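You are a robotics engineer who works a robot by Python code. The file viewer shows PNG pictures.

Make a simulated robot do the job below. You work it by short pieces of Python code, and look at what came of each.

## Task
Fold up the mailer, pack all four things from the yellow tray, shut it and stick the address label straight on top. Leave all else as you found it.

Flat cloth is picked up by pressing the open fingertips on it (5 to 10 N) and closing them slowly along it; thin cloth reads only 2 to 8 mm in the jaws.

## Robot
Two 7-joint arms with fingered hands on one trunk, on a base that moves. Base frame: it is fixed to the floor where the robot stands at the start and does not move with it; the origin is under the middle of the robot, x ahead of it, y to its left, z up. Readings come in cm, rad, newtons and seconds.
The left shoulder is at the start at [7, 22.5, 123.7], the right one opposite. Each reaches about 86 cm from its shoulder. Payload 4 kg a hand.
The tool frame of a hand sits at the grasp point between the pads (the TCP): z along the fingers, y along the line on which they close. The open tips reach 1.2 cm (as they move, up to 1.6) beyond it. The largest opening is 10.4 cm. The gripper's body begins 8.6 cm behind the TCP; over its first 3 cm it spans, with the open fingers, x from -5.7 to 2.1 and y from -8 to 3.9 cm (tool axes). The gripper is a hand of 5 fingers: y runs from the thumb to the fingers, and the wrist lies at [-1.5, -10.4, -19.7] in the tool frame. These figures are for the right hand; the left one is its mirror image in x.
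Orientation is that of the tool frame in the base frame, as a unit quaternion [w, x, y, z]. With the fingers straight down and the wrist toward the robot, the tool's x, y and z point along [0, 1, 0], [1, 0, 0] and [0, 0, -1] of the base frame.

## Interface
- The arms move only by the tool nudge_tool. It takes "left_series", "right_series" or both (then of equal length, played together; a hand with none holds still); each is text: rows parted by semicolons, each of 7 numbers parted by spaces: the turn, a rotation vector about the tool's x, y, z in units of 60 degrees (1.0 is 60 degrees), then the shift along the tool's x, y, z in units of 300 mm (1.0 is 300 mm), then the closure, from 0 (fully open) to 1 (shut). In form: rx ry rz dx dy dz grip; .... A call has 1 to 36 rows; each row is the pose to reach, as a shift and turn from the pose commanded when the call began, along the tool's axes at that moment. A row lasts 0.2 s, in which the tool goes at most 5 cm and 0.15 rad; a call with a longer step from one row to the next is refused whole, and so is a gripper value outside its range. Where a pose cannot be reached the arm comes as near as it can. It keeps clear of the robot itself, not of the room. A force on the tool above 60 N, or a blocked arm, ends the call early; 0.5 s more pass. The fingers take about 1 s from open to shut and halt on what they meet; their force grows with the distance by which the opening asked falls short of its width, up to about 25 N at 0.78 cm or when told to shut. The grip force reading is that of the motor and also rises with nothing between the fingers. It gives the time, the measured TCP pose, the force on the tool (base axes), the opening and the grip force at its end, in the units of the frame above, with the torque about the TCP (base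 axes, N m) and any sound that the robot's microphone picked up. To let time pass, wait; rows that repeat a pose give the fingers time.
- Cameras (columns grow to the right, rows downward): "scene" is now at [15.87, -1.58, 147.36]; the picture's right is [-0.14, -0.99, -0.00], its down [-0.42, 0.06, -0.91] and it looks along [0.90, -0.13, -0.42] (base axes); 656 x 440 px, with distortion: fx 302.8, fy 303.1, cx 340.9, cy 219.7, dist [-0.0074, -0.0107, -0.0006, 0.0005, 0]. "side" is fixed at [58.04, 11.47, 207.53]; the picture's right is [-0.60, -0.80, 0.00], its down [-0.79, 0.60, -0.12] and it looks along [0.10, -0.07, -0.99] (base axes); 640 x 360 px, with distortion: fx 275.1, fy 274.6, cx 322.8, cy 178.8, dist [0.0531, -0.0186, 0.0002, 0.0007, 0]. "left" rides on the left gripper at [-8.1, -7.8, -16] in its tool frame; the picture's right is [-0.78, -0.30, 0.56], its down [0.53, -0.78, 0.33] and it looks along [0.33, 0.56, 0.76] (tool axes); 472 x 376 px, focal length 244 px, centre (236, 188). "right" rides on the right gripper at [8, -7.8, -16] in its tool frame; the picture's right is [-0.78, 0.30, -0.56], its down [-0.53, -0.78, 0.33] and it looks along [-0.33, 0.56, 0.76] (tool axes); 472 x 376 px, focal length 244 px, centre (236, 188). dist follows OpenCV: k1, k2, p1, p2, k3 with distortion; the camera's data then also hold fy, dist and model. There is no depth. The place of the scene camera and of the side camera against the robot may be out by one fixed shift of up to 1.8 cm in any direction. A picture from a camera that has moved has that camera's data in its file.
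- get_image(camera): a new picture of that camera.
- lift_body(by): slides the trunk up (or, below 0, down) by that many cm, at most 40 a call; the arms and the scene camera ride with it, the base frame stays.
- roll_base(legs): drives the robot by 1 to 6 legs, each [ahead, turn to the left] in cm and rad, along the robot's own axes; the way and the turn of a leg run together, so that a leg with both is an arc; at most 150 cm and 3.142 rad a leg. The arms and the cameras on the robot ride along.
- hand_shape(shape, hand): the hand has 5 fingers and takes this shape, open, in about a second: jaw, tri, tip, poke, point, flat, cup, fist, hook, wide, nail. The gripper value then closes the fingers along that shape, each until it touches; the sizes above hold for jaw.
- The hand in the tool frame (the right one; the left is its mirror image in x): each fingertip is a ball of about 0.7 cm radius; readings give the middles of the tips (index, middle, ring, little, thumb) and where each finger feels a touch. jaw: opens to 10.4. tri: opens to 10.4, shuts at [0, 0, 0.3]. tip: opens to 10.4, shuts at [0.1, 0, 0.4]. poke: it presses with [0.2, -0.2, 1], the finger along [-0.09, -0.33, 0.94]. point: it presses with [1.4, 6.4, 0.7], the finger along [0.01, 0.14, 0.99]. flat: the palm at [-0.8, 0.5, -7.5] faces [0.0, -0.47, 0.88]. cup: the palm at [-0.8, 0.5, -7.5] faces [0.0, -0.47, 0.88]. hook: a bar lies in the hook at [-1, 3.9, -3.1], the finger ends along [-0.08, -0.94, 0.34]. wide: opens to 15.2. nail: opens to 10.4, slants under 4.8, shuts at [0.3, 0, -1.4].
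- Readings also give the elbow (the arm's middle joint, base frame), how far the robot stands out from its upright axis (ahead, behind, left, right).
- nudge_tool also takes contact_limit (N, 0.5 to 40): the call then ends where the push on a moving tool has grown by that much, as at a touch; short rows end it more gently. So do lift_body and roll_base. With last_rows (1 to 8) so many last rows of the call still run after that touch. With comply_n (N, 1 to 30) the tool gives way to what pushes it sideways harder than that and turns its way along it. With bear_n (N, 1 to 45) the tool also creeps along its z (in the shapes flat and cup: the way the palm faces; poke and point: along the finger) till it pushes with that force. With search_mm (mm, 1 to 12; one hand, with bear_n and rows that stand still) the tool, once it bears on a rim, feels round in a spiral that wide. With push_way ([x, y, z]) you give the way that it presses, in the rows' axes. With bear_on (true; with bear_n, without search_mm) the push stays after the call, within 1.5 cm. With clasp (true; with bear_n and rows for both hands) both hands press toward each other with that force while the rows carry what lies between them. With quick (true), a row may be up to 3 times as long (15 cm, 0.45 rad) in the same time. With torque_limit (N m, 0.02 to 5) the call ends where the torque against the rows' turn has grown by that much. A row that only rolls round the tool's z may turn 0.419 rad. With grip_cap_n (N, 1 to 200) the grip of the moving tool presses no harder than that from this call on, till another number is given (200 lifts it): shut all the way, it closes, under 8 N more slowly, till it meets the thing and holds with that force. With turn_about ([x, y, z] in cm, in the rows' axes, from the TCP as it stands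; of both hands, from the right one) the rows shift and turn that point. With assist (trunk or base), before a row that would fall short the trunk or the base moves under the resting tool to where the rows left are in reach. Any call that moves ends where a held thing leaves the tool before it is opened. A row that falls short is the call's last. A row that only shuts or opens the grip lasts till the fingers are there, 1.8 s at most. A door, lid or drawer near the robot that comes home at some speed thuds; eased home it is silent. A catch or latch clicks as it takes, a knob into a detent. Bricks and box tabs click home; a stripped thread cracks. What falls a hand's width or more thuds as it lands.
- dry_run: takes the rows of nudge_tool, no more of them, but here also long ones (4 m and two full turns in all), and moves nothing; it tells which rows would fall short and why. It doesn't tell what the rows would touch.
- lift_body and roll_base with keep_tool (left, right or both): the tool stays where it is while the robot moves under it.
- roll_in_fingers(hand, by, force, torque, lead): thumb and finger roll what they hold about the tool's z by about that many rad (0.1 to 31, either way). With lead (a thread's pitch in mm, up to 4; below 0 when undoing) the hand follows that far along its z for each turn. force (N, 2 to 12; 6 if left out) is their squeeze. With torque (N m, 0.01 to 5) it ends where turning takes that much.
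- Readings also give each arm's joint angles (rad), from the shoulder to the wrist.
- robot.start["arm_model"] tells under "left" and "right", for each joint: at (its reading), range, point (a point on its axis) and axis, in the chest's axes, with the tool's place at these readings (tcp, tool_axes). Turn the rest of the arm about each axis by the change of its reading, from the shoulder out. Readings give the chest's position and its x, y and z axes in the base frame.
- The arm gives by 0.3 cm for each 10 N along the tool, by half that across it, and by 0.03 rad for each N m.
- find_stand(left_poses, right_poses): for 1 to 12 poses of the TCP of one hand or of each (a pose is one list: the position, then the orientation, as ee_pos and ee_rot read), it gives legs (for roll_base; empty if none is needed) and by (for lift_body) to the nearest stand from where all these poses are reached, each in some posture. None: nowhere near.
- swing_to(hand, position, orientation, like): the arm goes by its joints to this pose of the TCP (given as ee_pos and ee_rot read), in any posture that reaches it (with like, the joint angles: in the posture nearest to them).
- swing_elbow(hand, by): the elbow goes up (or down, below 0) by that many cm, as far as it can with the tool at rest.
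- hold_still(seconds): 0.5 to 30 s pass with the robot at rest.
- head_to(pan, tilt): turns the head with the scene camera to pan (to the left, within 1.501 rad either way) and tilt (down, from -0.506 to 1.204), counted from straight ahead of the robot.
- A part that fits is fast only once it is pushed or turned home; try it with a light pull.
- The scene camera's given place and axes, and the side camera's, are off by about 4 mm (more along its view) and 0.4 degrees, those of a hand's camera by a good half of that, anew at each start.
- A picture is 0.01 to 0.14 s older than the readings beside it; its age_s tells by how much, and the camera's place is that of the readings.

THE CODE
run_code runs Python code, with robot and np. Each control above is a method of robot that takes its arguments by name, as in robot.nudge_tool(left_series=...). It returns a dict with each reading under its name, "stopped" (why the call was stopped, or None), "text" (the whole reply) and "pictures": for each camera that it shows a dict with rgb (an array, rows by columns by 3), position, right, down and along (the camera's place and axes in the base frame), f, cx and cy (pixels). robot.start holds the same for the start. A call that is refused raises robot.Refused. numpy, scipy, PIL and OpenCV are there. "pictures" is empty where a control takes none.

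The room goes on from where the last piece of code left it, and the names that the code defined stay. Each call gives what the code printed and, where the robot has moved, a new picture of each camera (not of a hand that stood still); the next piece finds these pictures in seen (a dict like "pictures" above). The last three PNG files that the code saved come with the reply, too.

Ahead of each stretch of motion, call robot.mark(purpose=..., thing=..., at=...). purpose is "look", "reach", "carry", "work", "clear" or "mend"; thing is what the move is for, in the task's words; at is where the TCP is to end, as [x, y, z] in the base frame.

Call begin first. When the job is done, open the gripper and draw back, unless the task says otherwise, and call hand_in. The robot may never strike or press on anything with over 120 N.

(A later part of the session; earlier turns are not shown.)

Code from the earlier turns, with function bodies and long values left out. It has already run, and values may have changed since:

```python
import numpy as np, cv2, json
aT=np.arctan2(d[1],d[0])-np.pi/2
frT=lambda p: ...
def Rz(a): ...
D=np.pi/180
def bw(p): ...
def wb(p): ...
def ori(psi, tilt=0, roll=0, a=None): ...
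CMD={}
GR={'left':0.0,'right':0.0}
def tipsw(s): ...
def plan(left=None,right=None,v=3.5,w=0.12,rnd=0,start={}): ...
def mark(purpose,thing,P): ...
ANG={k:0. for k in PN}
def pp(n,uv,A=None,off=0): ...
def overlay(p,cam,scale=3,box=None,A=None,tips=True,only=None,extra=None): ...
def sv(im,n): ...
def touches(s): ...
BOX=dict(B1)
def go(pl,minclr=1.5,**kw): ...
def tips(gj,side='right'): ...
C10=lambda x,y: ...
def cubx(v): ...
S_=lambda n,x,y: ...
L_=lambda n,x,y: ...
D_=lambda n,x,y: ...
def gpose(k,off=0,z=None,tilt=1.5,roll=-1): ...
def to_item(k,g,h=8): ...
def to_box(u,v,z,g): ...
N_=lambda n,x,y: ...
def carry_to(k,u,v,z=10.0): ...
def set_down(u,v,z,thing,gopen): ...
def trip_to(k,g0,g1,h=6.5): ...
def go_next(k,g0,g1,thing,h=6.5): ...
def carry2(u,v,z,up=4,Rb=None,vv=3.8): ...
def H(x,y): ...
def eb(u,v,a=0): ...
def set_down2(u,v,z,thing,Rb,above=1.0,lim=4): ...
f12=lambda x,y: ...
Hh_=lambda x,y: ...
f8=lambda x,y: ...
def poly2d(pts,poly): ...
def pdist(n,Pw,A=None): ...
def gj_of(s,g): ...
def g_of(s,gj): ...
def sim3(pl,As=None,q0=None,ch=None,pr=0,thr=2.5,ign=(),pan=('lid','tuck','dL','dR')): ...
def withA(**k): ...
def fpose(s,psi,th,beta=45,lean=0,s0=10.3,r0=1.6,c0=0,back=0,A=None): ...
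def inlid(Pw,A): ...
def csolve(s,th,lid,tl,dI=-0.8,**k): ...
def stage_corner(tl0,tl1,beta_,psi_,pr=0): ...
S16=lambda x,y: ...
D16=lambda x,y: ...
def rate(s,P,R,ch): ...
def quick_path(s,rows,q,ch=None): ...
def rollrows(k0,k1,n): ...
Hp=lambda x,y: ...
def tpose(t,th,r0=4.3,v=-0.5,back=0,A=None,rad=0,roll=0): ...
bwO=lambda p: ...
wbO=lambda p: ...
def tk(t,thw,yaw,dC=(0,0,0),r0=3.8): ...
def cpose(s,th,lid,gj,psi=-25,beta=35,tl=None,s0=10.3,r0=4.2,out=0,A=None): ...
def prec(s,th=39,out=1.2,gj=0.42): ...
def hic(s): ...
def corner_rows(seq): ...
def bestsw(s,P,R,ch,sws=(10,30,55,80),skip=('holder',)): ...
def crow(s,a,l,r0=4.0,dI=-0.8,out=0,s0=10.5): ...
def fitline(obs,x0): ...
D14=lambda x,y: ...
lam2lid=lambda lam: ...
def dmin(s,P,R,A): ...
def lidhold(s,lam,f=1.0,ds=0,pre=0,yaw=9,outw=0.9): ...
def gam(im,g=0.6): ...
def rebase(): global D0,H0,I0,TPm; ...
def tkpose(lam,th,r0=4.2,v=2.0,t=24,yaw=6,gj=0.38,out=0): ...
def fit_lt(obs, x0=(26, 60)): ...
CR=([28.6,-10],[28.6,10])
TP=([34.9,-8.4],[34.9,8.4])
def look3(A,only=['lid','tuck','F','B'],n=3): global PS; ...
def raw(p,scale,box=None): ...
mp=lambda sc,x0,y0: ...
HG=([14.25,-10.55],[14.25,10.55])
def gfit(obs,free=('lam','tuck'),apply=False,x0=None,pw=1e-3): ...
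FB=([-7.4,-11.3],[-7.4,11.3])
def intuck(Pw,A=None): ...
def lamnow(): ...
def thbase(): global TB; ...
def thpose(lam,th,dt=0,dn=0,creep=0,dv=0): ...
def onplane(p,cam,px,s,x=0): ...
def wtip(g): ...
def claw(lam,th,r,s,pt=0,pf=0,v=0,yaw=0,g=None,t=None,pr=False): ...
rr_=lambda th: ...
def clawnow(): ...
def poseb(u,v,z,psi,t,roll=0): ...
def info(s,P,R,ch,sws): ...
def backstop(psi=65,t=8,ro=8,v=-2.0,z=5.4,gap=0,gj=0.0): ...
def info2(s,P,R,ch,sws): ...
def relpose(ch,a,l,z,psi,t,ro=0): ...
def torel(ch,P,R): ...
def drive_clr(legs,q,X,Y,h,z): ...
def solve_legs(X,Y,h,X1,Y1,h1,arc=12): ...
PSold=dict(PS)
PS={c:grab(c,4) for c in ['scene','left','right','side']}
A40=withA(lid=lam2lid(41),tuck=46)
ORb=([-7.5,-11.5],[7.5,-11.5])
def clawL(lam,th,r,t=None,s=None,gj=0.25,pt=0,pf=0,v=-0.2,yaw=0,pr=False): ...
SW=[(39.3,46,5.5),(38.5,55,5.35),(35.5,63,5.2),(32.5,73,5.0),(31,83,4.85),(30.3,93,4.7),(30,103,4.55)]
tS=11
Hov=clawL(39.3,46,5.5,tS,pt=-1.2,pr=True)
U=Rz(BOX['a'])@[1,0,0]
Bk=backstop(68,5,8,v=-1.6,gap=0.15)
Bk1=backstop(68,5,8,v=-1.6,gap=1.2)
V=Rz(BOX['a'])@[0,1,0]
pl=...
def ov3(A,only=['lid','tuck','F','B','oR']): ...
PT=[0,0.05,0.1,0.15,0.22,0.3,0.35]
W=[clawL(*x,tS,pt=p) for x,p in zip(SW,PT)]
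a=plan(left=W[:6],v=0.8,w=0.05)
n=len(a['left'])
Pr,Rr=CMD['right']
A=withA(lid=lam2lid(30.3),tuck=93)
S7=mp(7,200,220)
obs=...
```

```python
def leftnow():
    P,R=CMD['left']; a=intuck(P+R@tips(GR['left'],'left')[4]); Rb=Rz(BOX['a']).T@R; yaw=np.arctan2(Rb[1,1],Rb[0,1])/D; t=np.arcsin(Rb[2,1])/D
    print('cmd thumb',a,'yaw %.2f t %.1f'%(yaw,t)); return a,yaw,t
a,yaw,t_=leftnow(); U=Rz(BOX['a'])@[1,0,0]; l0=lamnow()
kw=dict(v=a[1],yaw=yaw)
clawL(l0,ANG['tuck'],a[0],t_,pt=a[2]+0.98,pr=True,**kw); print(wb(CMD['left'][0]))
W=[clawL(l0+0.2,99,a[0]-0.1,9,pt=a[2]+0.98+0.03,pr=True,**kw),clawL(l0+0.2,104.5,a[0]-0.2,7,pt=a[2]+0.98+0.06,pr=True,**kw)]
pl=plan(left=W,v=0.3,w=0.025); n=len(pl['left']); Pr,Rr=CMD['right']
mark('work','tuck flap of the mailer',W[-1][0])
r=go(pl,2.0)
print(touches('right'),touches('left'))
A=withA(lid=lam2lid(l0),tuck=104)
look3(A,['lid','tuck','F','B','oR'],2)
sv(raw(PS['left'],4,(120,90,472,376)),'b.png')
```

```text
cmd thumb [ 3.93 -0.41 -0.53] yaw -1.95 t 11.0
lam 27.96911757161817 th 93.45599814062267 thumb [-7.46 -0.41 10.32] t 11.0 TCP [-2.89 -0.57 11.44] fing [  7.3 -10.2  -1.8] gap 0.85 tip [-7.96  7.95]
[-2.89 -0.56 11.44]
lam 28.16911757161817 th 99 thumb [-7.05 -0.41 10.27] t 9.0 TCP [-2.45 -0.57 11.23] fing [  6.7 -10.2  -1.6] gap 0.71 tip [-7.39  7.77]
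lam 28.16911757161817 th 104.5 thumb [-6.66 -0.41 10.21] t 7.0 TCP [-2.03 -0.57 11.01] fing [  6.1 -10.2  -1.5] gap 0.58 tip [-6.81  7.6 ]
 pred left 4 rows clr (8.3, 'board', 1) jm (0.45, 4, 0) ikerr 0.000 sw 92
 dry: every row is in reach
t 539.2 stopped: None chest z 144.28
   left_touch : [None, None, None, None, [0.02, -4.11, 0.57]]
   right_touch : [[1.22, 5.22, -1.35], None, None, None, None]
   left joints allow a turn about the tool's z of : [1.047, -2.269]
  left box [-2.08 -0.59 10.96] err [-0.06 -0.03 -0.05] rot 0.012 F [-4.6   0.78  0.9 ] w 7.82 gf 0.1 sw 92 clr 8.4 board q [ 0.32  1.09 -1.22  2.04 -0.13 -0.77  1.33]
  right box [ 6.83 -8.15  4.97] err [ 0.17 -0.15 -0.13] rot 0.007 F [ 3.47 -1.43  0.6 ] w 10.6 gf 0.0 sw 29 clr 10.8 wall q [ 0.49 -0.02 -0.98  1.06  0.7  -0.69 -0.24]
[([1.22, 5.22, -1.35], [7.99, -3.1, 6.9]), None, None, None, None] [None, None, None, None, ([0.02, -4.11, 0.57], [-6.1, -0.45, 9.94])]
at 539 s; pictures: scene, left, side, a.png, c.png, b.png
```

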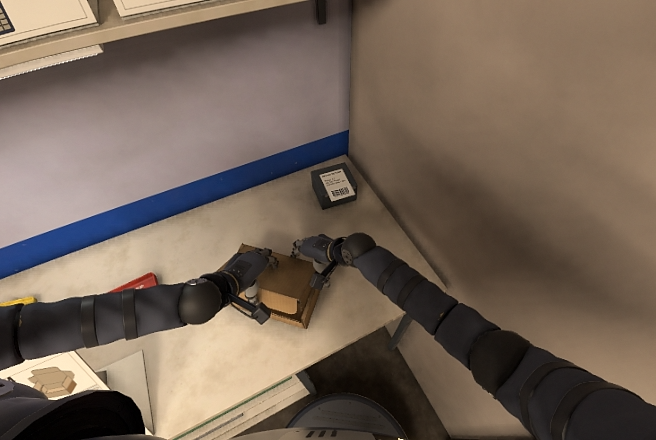

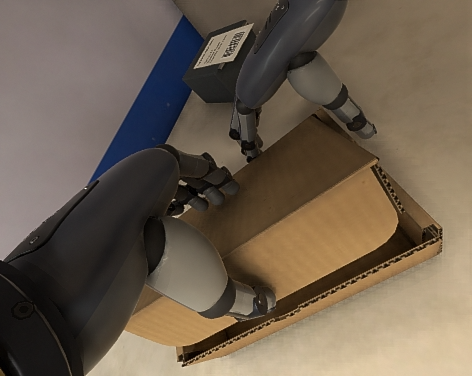

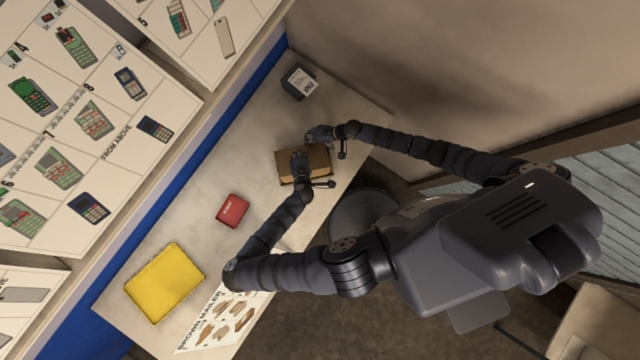

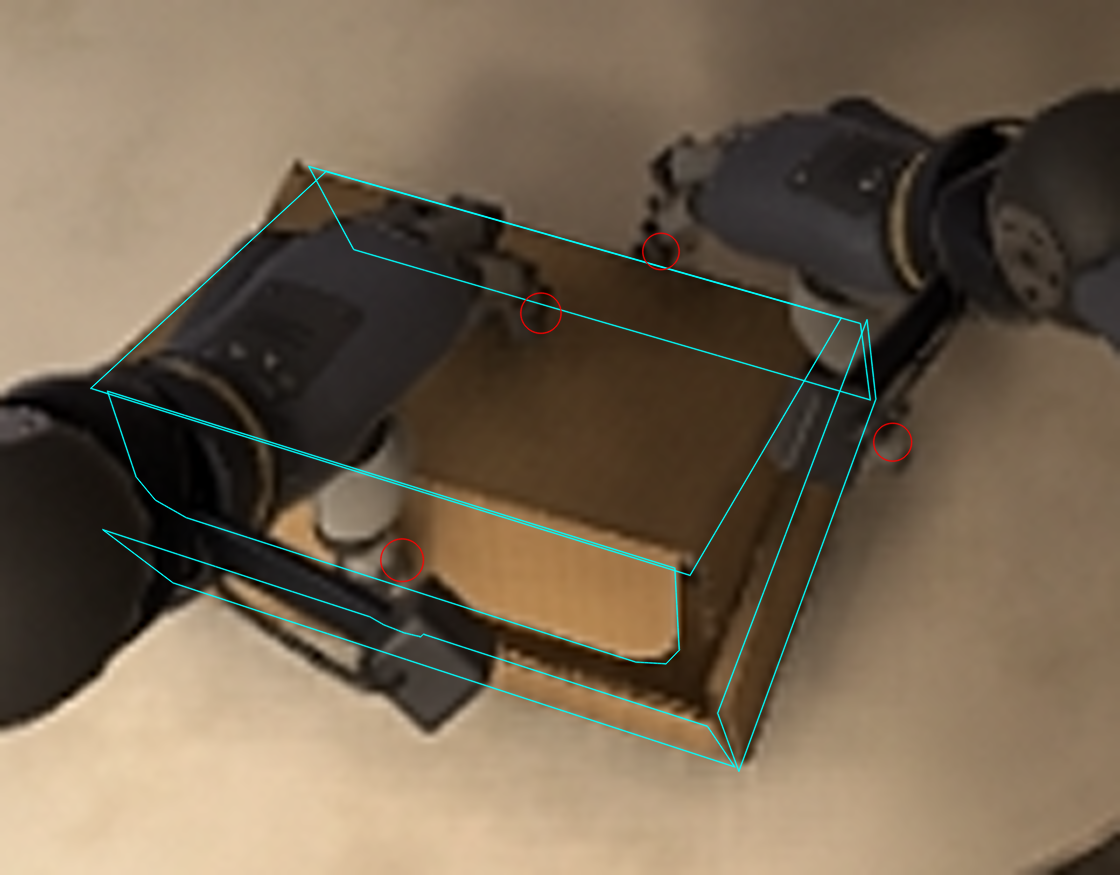

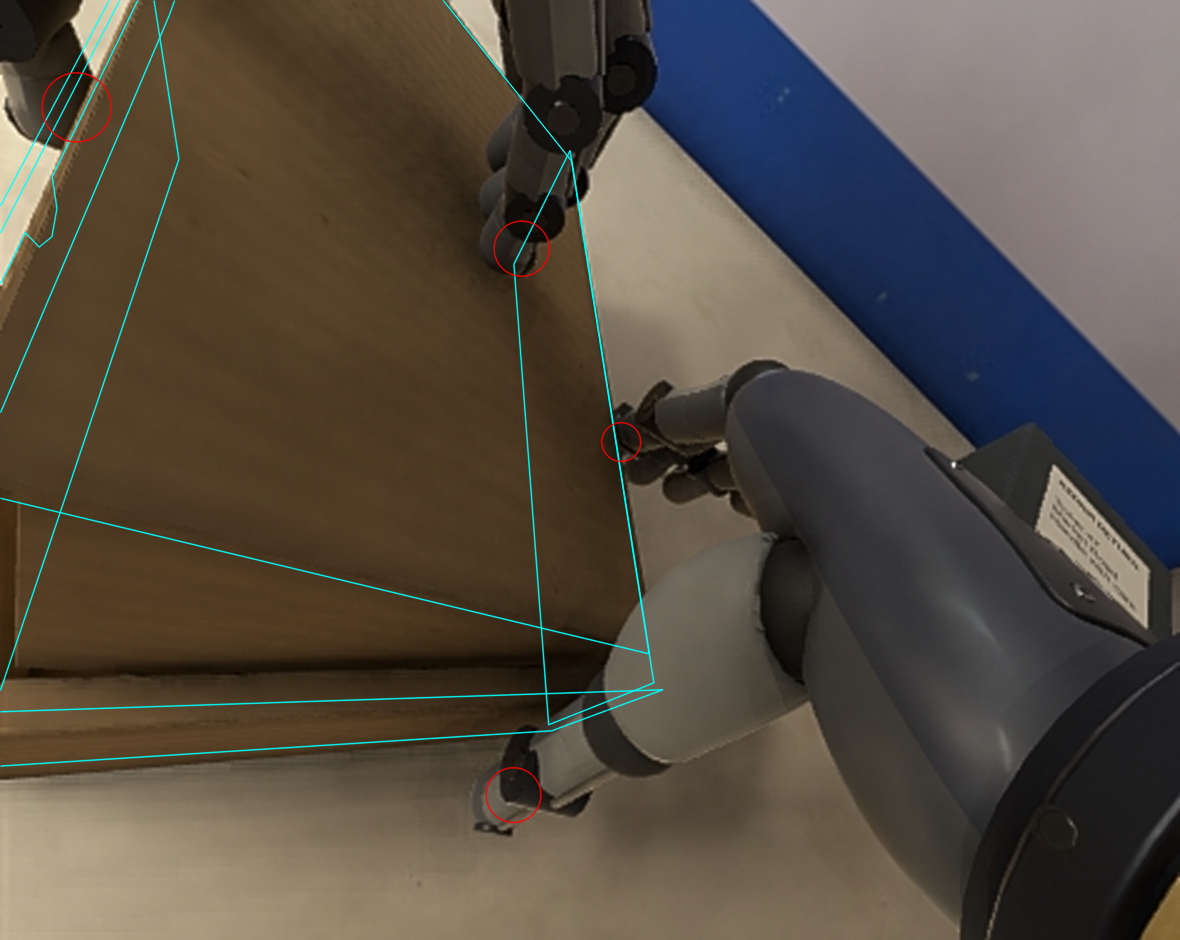

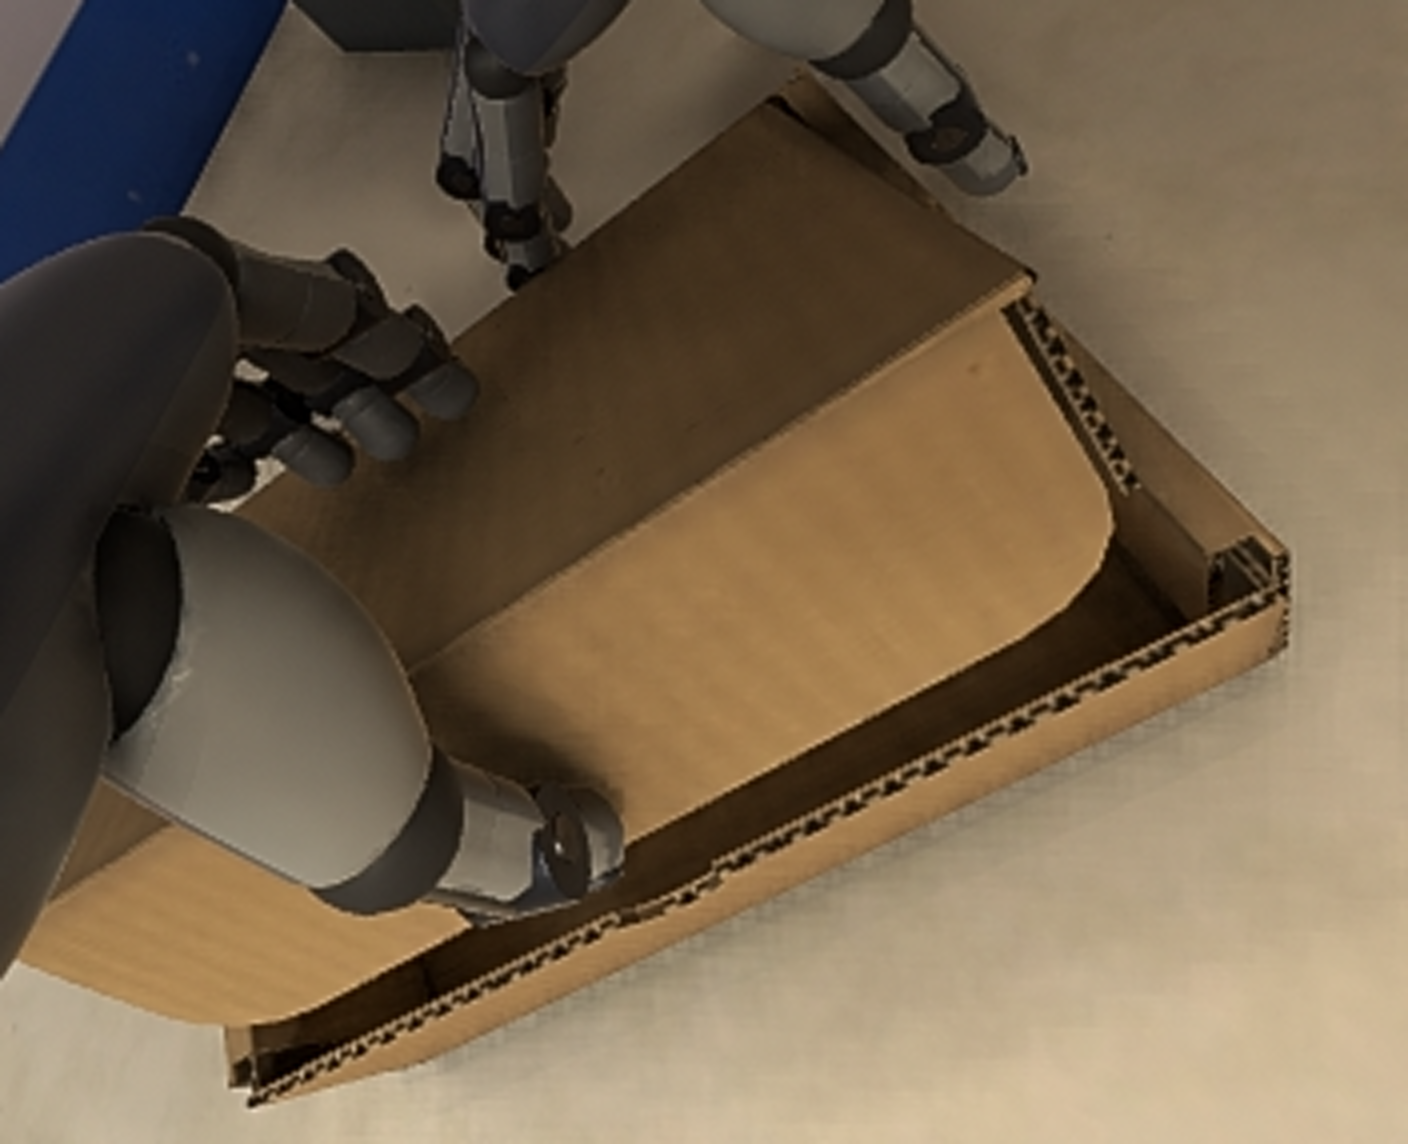

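```python
L4=mp(4,120,90)
obs=[('scene','oL',[7.5,18.45],S7(297,160)),('scene','lid',HG,S7(560,236)),('scene','lid',HG,S7(750,295)),('scene','oR',[-7.5,-11.5],S7(744,768)),('scene','lid',CR,S7(500,503)),('scene','lid',CR,S7(650,551)),('scene','tuck',TP,S7(560,632)),('scene','F',FB,S7(600,724)),
     ('left','lid',HG,L4(680,170)),('left','lid',HG,L4(480,322)),('left','lid',CR,L4(500,612)),('left','lid',CR,L4(900,365)),('left','lid',CR,L4(100,868)),('left','F',[-14.2,11.3],L4(250,1105)),('left','F',[-14.2,-11.3],L4(1288,596)),('left','tuck',TP,L4(950,675)),('left','tuck',TP,L4(680,818)),('left','tuck',TP,L4(380,978)),('left','F',FB,L4(900,843)),
     ('right','lid',HG,Hp(585,220)),('right','lid',HG,Hp(640,570)),('right','oR',ORb,Hp(100,773)),('right','oR',ORb,Hp(450,743)),('right','lid',CR,Hp(70,150))]
x=gfit(obs,x0=[29,104],apply=True)
print('thumb in tuck',intuck(tipsw('left')[4]),'tip',pp('tuck',[34.9,0]),inlid(tipsw('left'),ANG).round(2),'F top',pp('F',[-14.2,5]))
a,yaw,t_=leftnow(); l0=lamnow(); th0=ANG['tuck']; kw=dict(v=a[1],yaw=yaw,pt=a[2]+0.98)
clawL(l0,th0,a[0],t_,pr=True,**kw); print(wb(CMD['left'][0]))
W=[clawL(l0-1.5,th0,a[0]-0.03,pf=0.0,pr=True,**kw),clawL(l0-5,th0,a[0]-0.03,pf=0.2,pr=True,**kw),clawL(19.5,th0,a[0]-0.1,pf=0.3,pr=True,**kw)]
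```

```text
du dv yaw [ 0.16 -0.02  0.33] {'lam': np.float64(29.1), 'tuck': np.float64(103.9)} res [ 0.8 -0.5 -0.7 -1.6  0.3 -0.2 -0.8 -1.2  0.1 -0.4 -0.3 -0.2  0.6 -0.1  0.4  0.6  0.8  3.5  1.   0.5 -0.  -0.7  0.7 -0.2 -1.1  1.2  0.3 -0.1]
T [ 77.6 -19.9  85. ] alpha -44.3
thumb in tuck [ 4.04 -0.38 -0.63] tip [[-6.86  0.    7.85]] [[  6.34  -9.13  -1.19]
 [  6.26 -10.09  -1.23]
 [  6.42  -8.64  -1.68]
 [  7.07  -6.97  -2.86]
 [ 13.99 -10.17   4.07]] F top [[-7.96  5.    6.88]]
cmd thumb [ 4.01 -0.35 -0.58] yaw -2.27 t 7.0
lam 29.1109754434195 th 103.8986368776727 thumb [-6.82 -0.35 10.21] t 7.0 TCP [-2.19 -0.53 11.01] fing [  6.3 -10.2  -1.3] gap 0.41 tip [-6.86  7.85]
[-2.19 -0.53 11.01]
lam 27.6109754434195 th 103.8986368776727 thumb [-6.89 -0.35  9.87] t 5.3 TCP [-2.24 -0.53 10.53] fing [  6.  -10.2  -0.9] gap 0.00 tip [-6.88  7.48]
lam 24.1109754434195 th 103.8986368776727 thumb [-7.05 -0.35  9.  ] t 7.4 TCP [-2.42 -0.53  9.82] fing [  5.9 -10.2  -0.7] gap -0.20 tip [-6.89  6.61]
lam 19.5 th 103.8986368776727 thumb [-7.16 -0.35  7.91] t 10.8 TCP [-2.59 -0.53  9.01] fing [  5.8 -10.2  -0.6] gap -0.30 tip [-6.81  5.47]
at 539 s; pictures: none, as the robot has not moved
```

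```python
W=[clawL(l0-1.5,th0,a[0]-0.03,pf=0.0,**kw),clawL(l0-5,th0,a[0]-0.03,pf=0.2,**kw),clawL(20.3,th0,a[0]-0.1,pf=0.3,**kw)]
pl=plan(left=W,v=0.45,w=0.03)
mark('work','lid of the mailer',W[-1][0])
r=go(pl,2.0)
print(touches('right'),touches('left'))
A=withA(lid=lam2lid(20.5))
look3(A,['lid','tuck','F','B','oR'],2)
sv(overlay(PS['left'],'left',4,(120,90,472,376),A=A,only=['lid','tuck']),'b.png')
```

```text
pred left 6 rows clr (7.3, 'board', 5) jm (0.48, 4, 0) ikerr 0.001 sw 92
 dry: every row is in reach
t 541.0 stopped: None chest z 144.46
   left_touch : [[-0.67, 4.31, 0.83], [0.72, 4.84, 1.26], None, None, [0.0, -4.09, 0.51]]
   right_touch : [[1.29, 4.53, -1.12], None, None, None, [0.58, -4.35, -2.09]]
   left joints allow a turn about the tool's z of : [5.236, -2.443]
  left box [-2.73 -0.31  9.25] err [-0.17  0.22  0.1 ] rot 0.013 F [-3.67 -0.2   6.  ] w 7.97 gf 0.0 sw 93 clr 7.4 board q [ 0.22  1.06 -1.18  1.99 -0.33 -0.71  1.44]
  right box [ 6.55 -7.89  5.19] err [0.09 0.12 0.09] rot 0.006 F [4.91 1.78 1.2 ] w 10.12 gf 0.1 sw 29 clr 10.9 wall q [ 0.5  -0.03 -0.98  1.06  0.7  -0.69 -0.24]
[([1.29, 4.53, -1.12], [7.36, -3.42, 6.87]), None, None, None, ([0.58, -4.35, -2.09], [4.41, -11.88, 6.95])] [([-0.67, 4.31, 0.83], [1.63, -1.18, 9.22]), ([0.72, 4.84, 1.26], [2.29, 0.18, 8.9]), None, None, ([0.0, -4.09, 0.51], [-6.65, -0.12, 8.0])]
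at 541 s; pictures: scene, right, left, side, a.png, c.png, b.png
```

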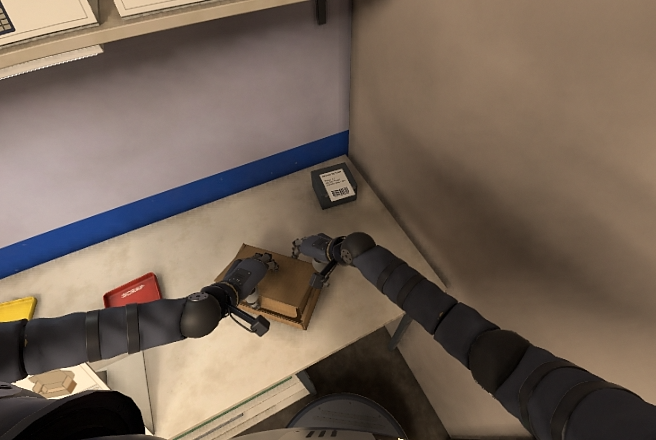

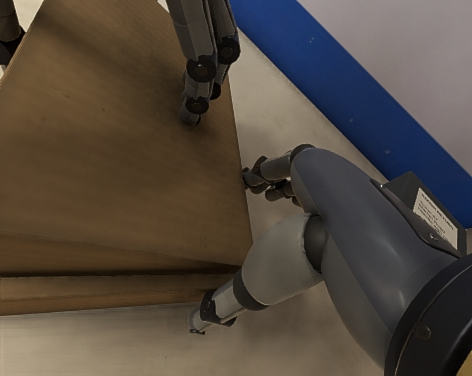

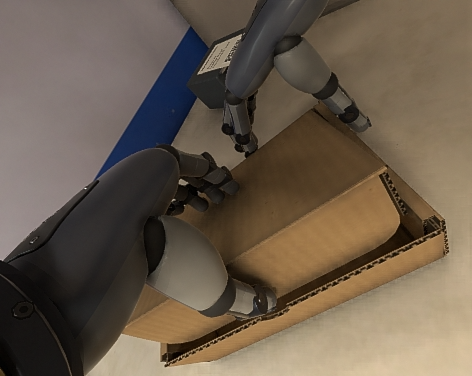

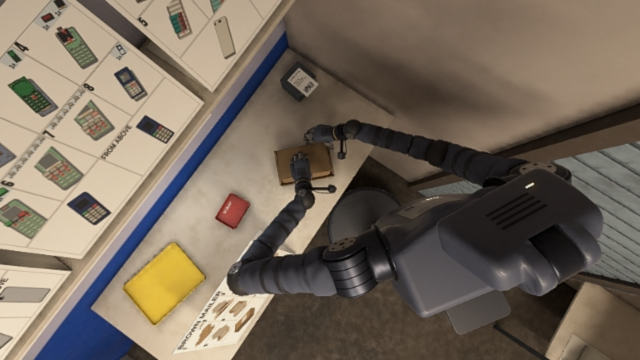

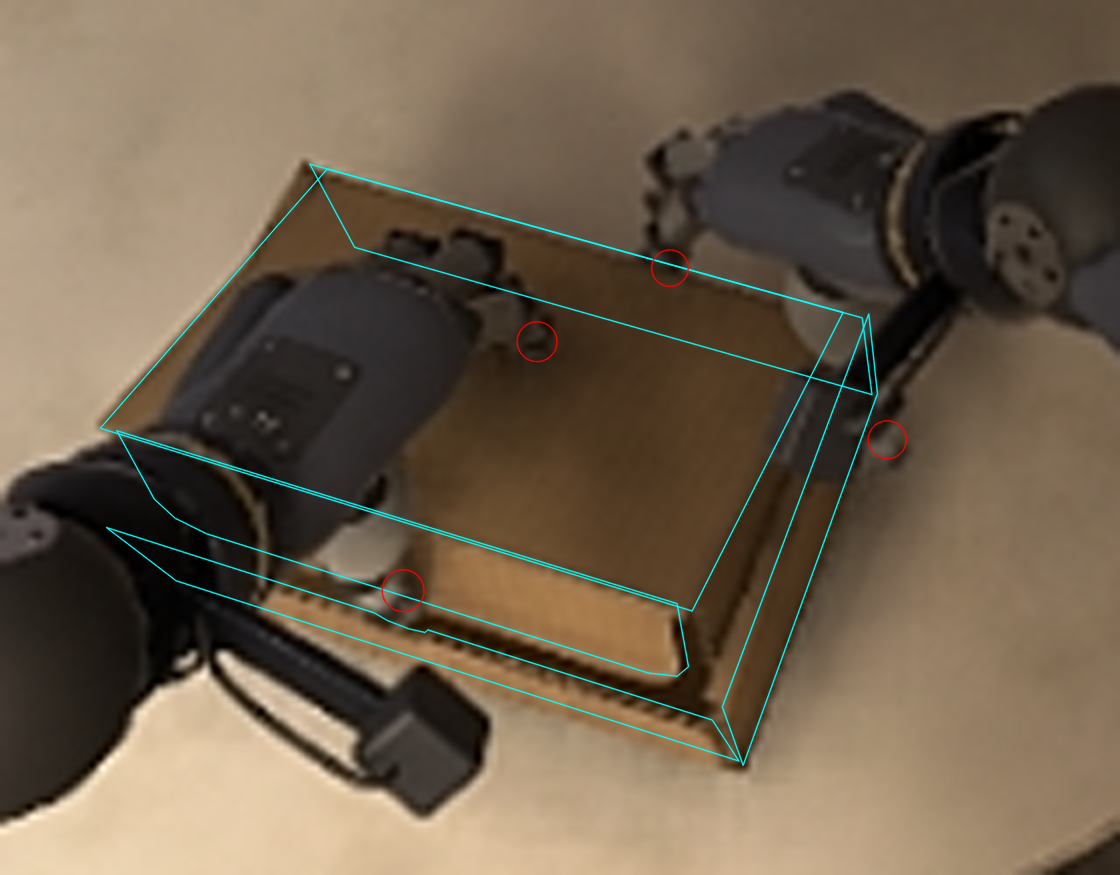

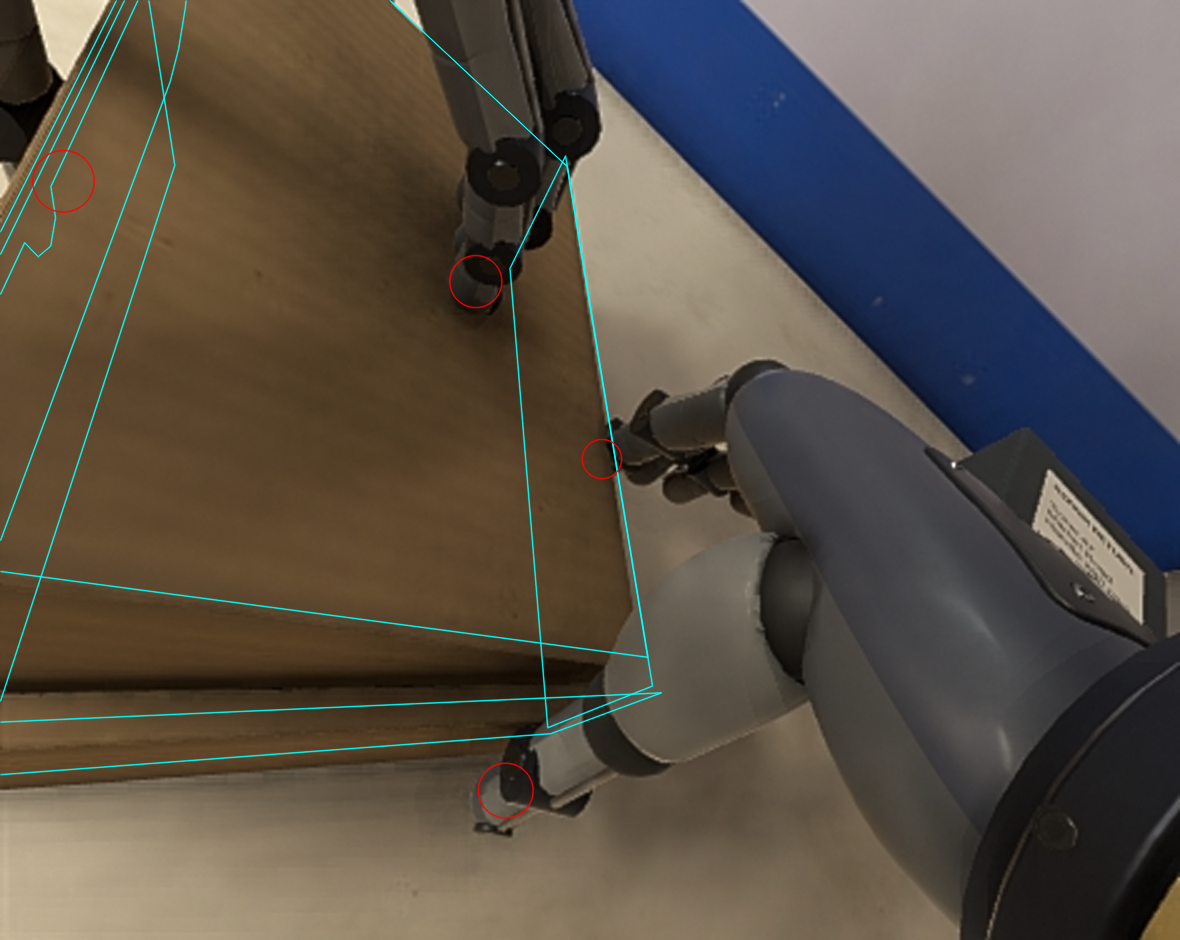

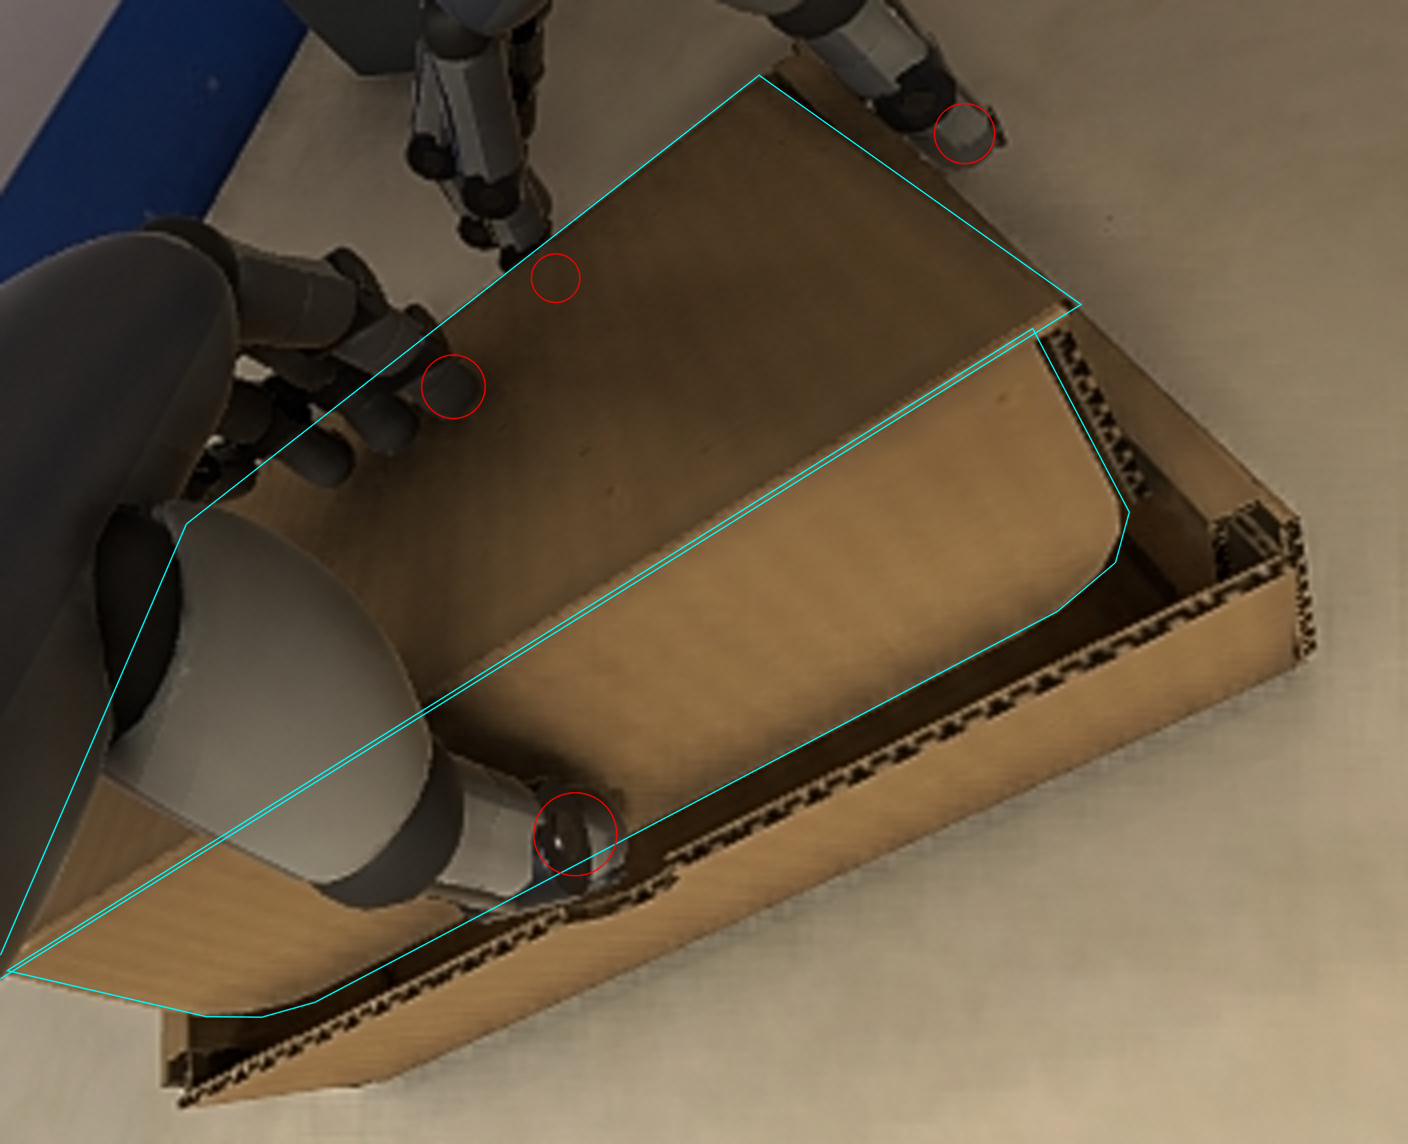

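```python
ANG['lid']=lam2lid(20.5)
Bs=dict(BOX); BOX['c']=frT([77.5,-20.4,85.0]); BOX['a']=aT-46.6*D
ex=[bw(np.array([[-7,s*10.3,z],[7,s*10.3,z]])) for s in(1,-1) for z in(0.3,3.4)]
sv(overlay(PSold['left'],'left',7,(230,80,400,240),A=A40,only=['F'],extra=ex,tips=False),'a.png')
sv(overlay(PSold['right'],'right',7,(140,100,290,270),A=A40,only=['F'],extra=ex,tips=False),'b.png')
BOX.update(Bs)
```

```text
at 541 s; pictures: a.png, b.png
```

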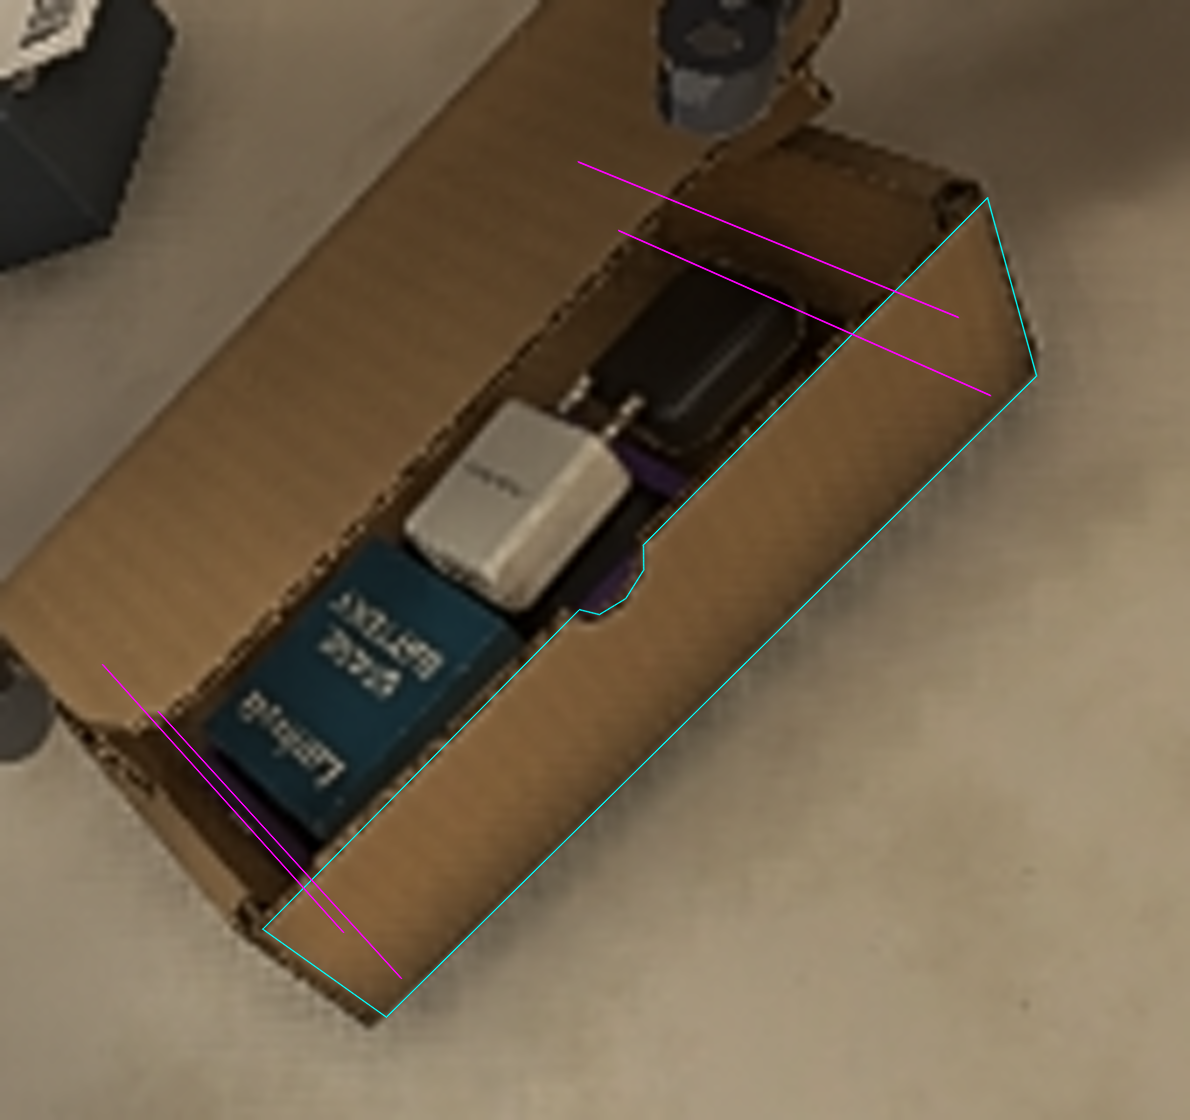

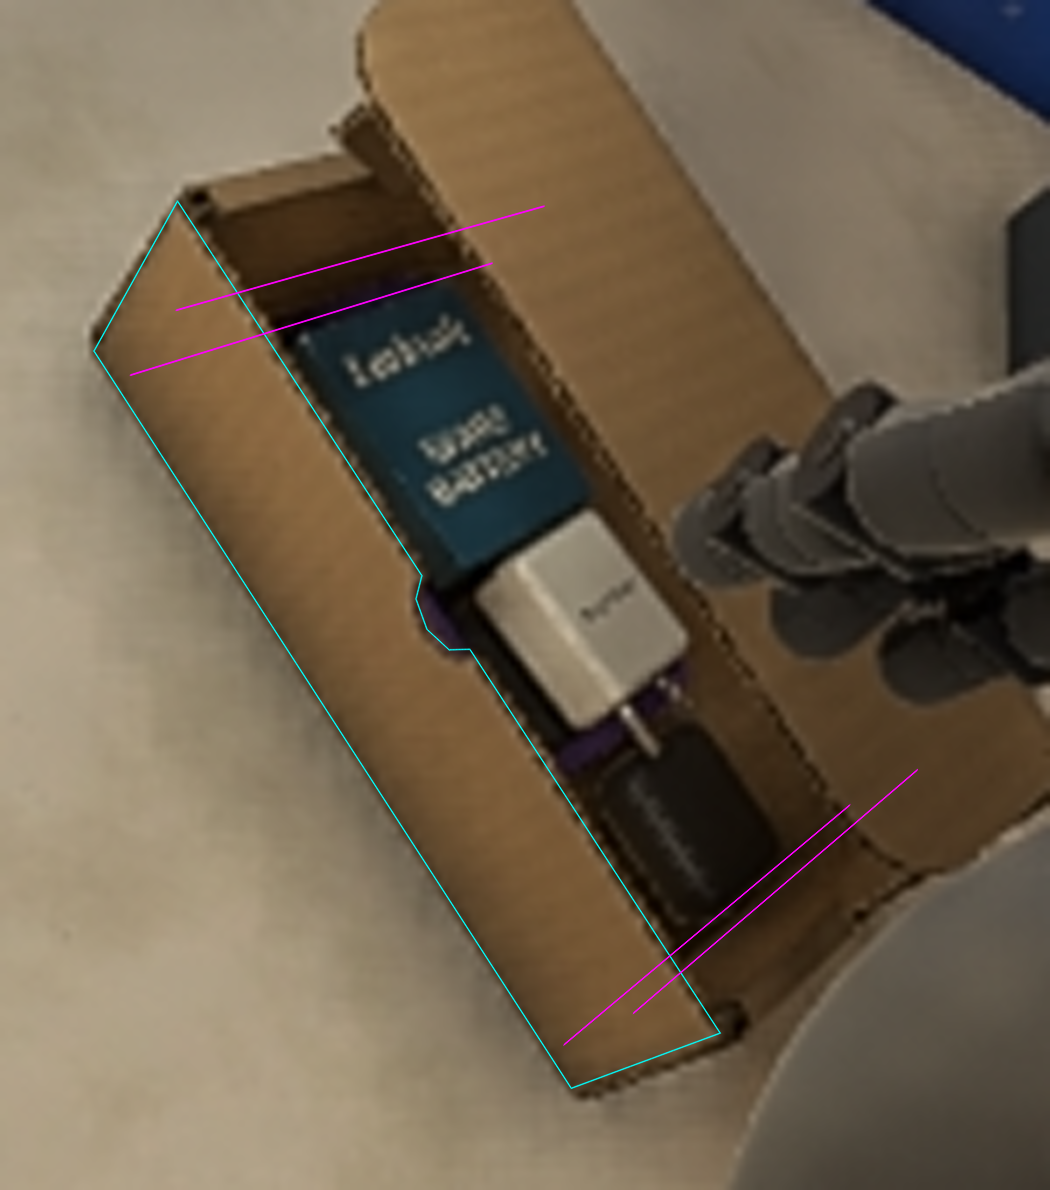

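```python
Pl,Rl=CMD['left']; mid=inlid(Pl+Rl@tips(GR['left'],'left')[1],ANG)[0]; vmid=wb(Pl+Rl@tips(GR['left'],'left')[1])[1]; print(mid,vmid)
def pressL(lam,s,n,t,gj=0.0,v=vmid,yaw=yaw):
    A=withA(lid=lam2lid(lam)); R=ori(yaw,t,0); return bw(pp('lid',[14.25+s,v],A,n)[0])-R@tips(gj,'left')[1],R,gj
W1=pressL(19.3,mid[0]+0.1,mid[2],7)
W2=[pressL(l,mid[0]+0.15,mid[2]+0.1,t) for l,t in((14,8),(8,9),(3,10))]
for w in [W1]+W2: print(wb(w[0]).round(2),wb(w[0]+w[1]@tips(0,'left')[4]).round(2))
a1=plan(left=[W1],v=0.45,w=0.03)['left']; a1+=[W1]*2
a2=plan(left=W2,v=0.4,w=0.03,start={'left':W1})['left']
Pr,Rr=CMD['right']; U=Rz(BOX['a'])@[1,0,0]; V=Rz(BOX['a'])@[0,1,0]
b1=plan(right=[(Pr+1.2*U-0.3*V,Rr,0.2)],v=0.3)['right']
L=a1+a2; pl={'left':L,'right':b1+[b1[-1]]*(len(L)-len(b1))}; print(len(a1),len(L))
mark('work','lid of the mailer',W2[-1][0])
r=go(pl,2.0)
print(touches('right'),touches('left'),inlid(tipsw('left'),withA(lid=lam2lid(3))).round(2))
A=withA(lid=lam2lid(3),tuck=90)
look3(A,['lid','F','B','oR'],2)
```

```text
[  5.82 -10.17  -0.6 ] 0.38469087735464225
[-4.01 -0.48  9.15] [-9.94 -0.25  8.22]
[-4.29 -0.48  8.45] [-10.19  -0.25   7.42]
[-4.45 -0.48  7.75] [-10.34  -0.25   6.61]
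[-4.53 -0.48  7.13] [-10.4   -0.25   5.89]
6 13
 pred left 13 rows clr (6.8, 'board', 12) jm (0.5, 4, 3) ikerr 0.000 sw 95
 pred right 13 rows clr (10.5, 'wall', 5) jm (0.37, 2, 0) ikerr 0.000 sw 30
 dry: every row is in reach
t 544.1 stopped: None chest z 144.46
   left_touch : [[-0.63, 5.46, 0.89], [0.93, 6.21, 1.14], None, None, None]
   left joints allow a turn about the tool's z of : [5.236, -2.618]
   right joints allow a turn about the tool's z of : [0.349, -0.698]
  left box [-4.34 -0.57  7.5 ] err [ 0.19 -0.09  0.37] rot 0.015 F [ 2.27 -0.58  5.9 ] w 10.28 gf 0.0 sw 94 clr 6.9 board q [ 0.14  1.04 -1.16  1.95 -0.44 -0.69  1.5 ]
  right box [ 7.52 -8.31  5.11] err [-0.14 -0.    0.01] rot 0.003 F [-0.09 -0.04 -0.2 ] w 12.18 gf 0.0 sw 31 clr 10.4 wall q [ 0.52 -0.03 -0.98  1.03  0.75 -0.68 -0.28]
None [([-0.63, 5.46, 0.89], [1.16, -1.41, 7.64]), ([0.93, 6.21, 1.14], [2.0, 0.12, 7.55]), None, None, None] [[  6.22  -9.19  -0.81]
 [  5.83 -10.25  -0.9 ]
 [  5.75  -8.55  -1.3 ]
 [  6.43  -7.07  -3.13]
 [ 17.34 -10.26   1.68]]
at 544 s; pictures: scene, right, left, side, a.png, b.png, c.png
```

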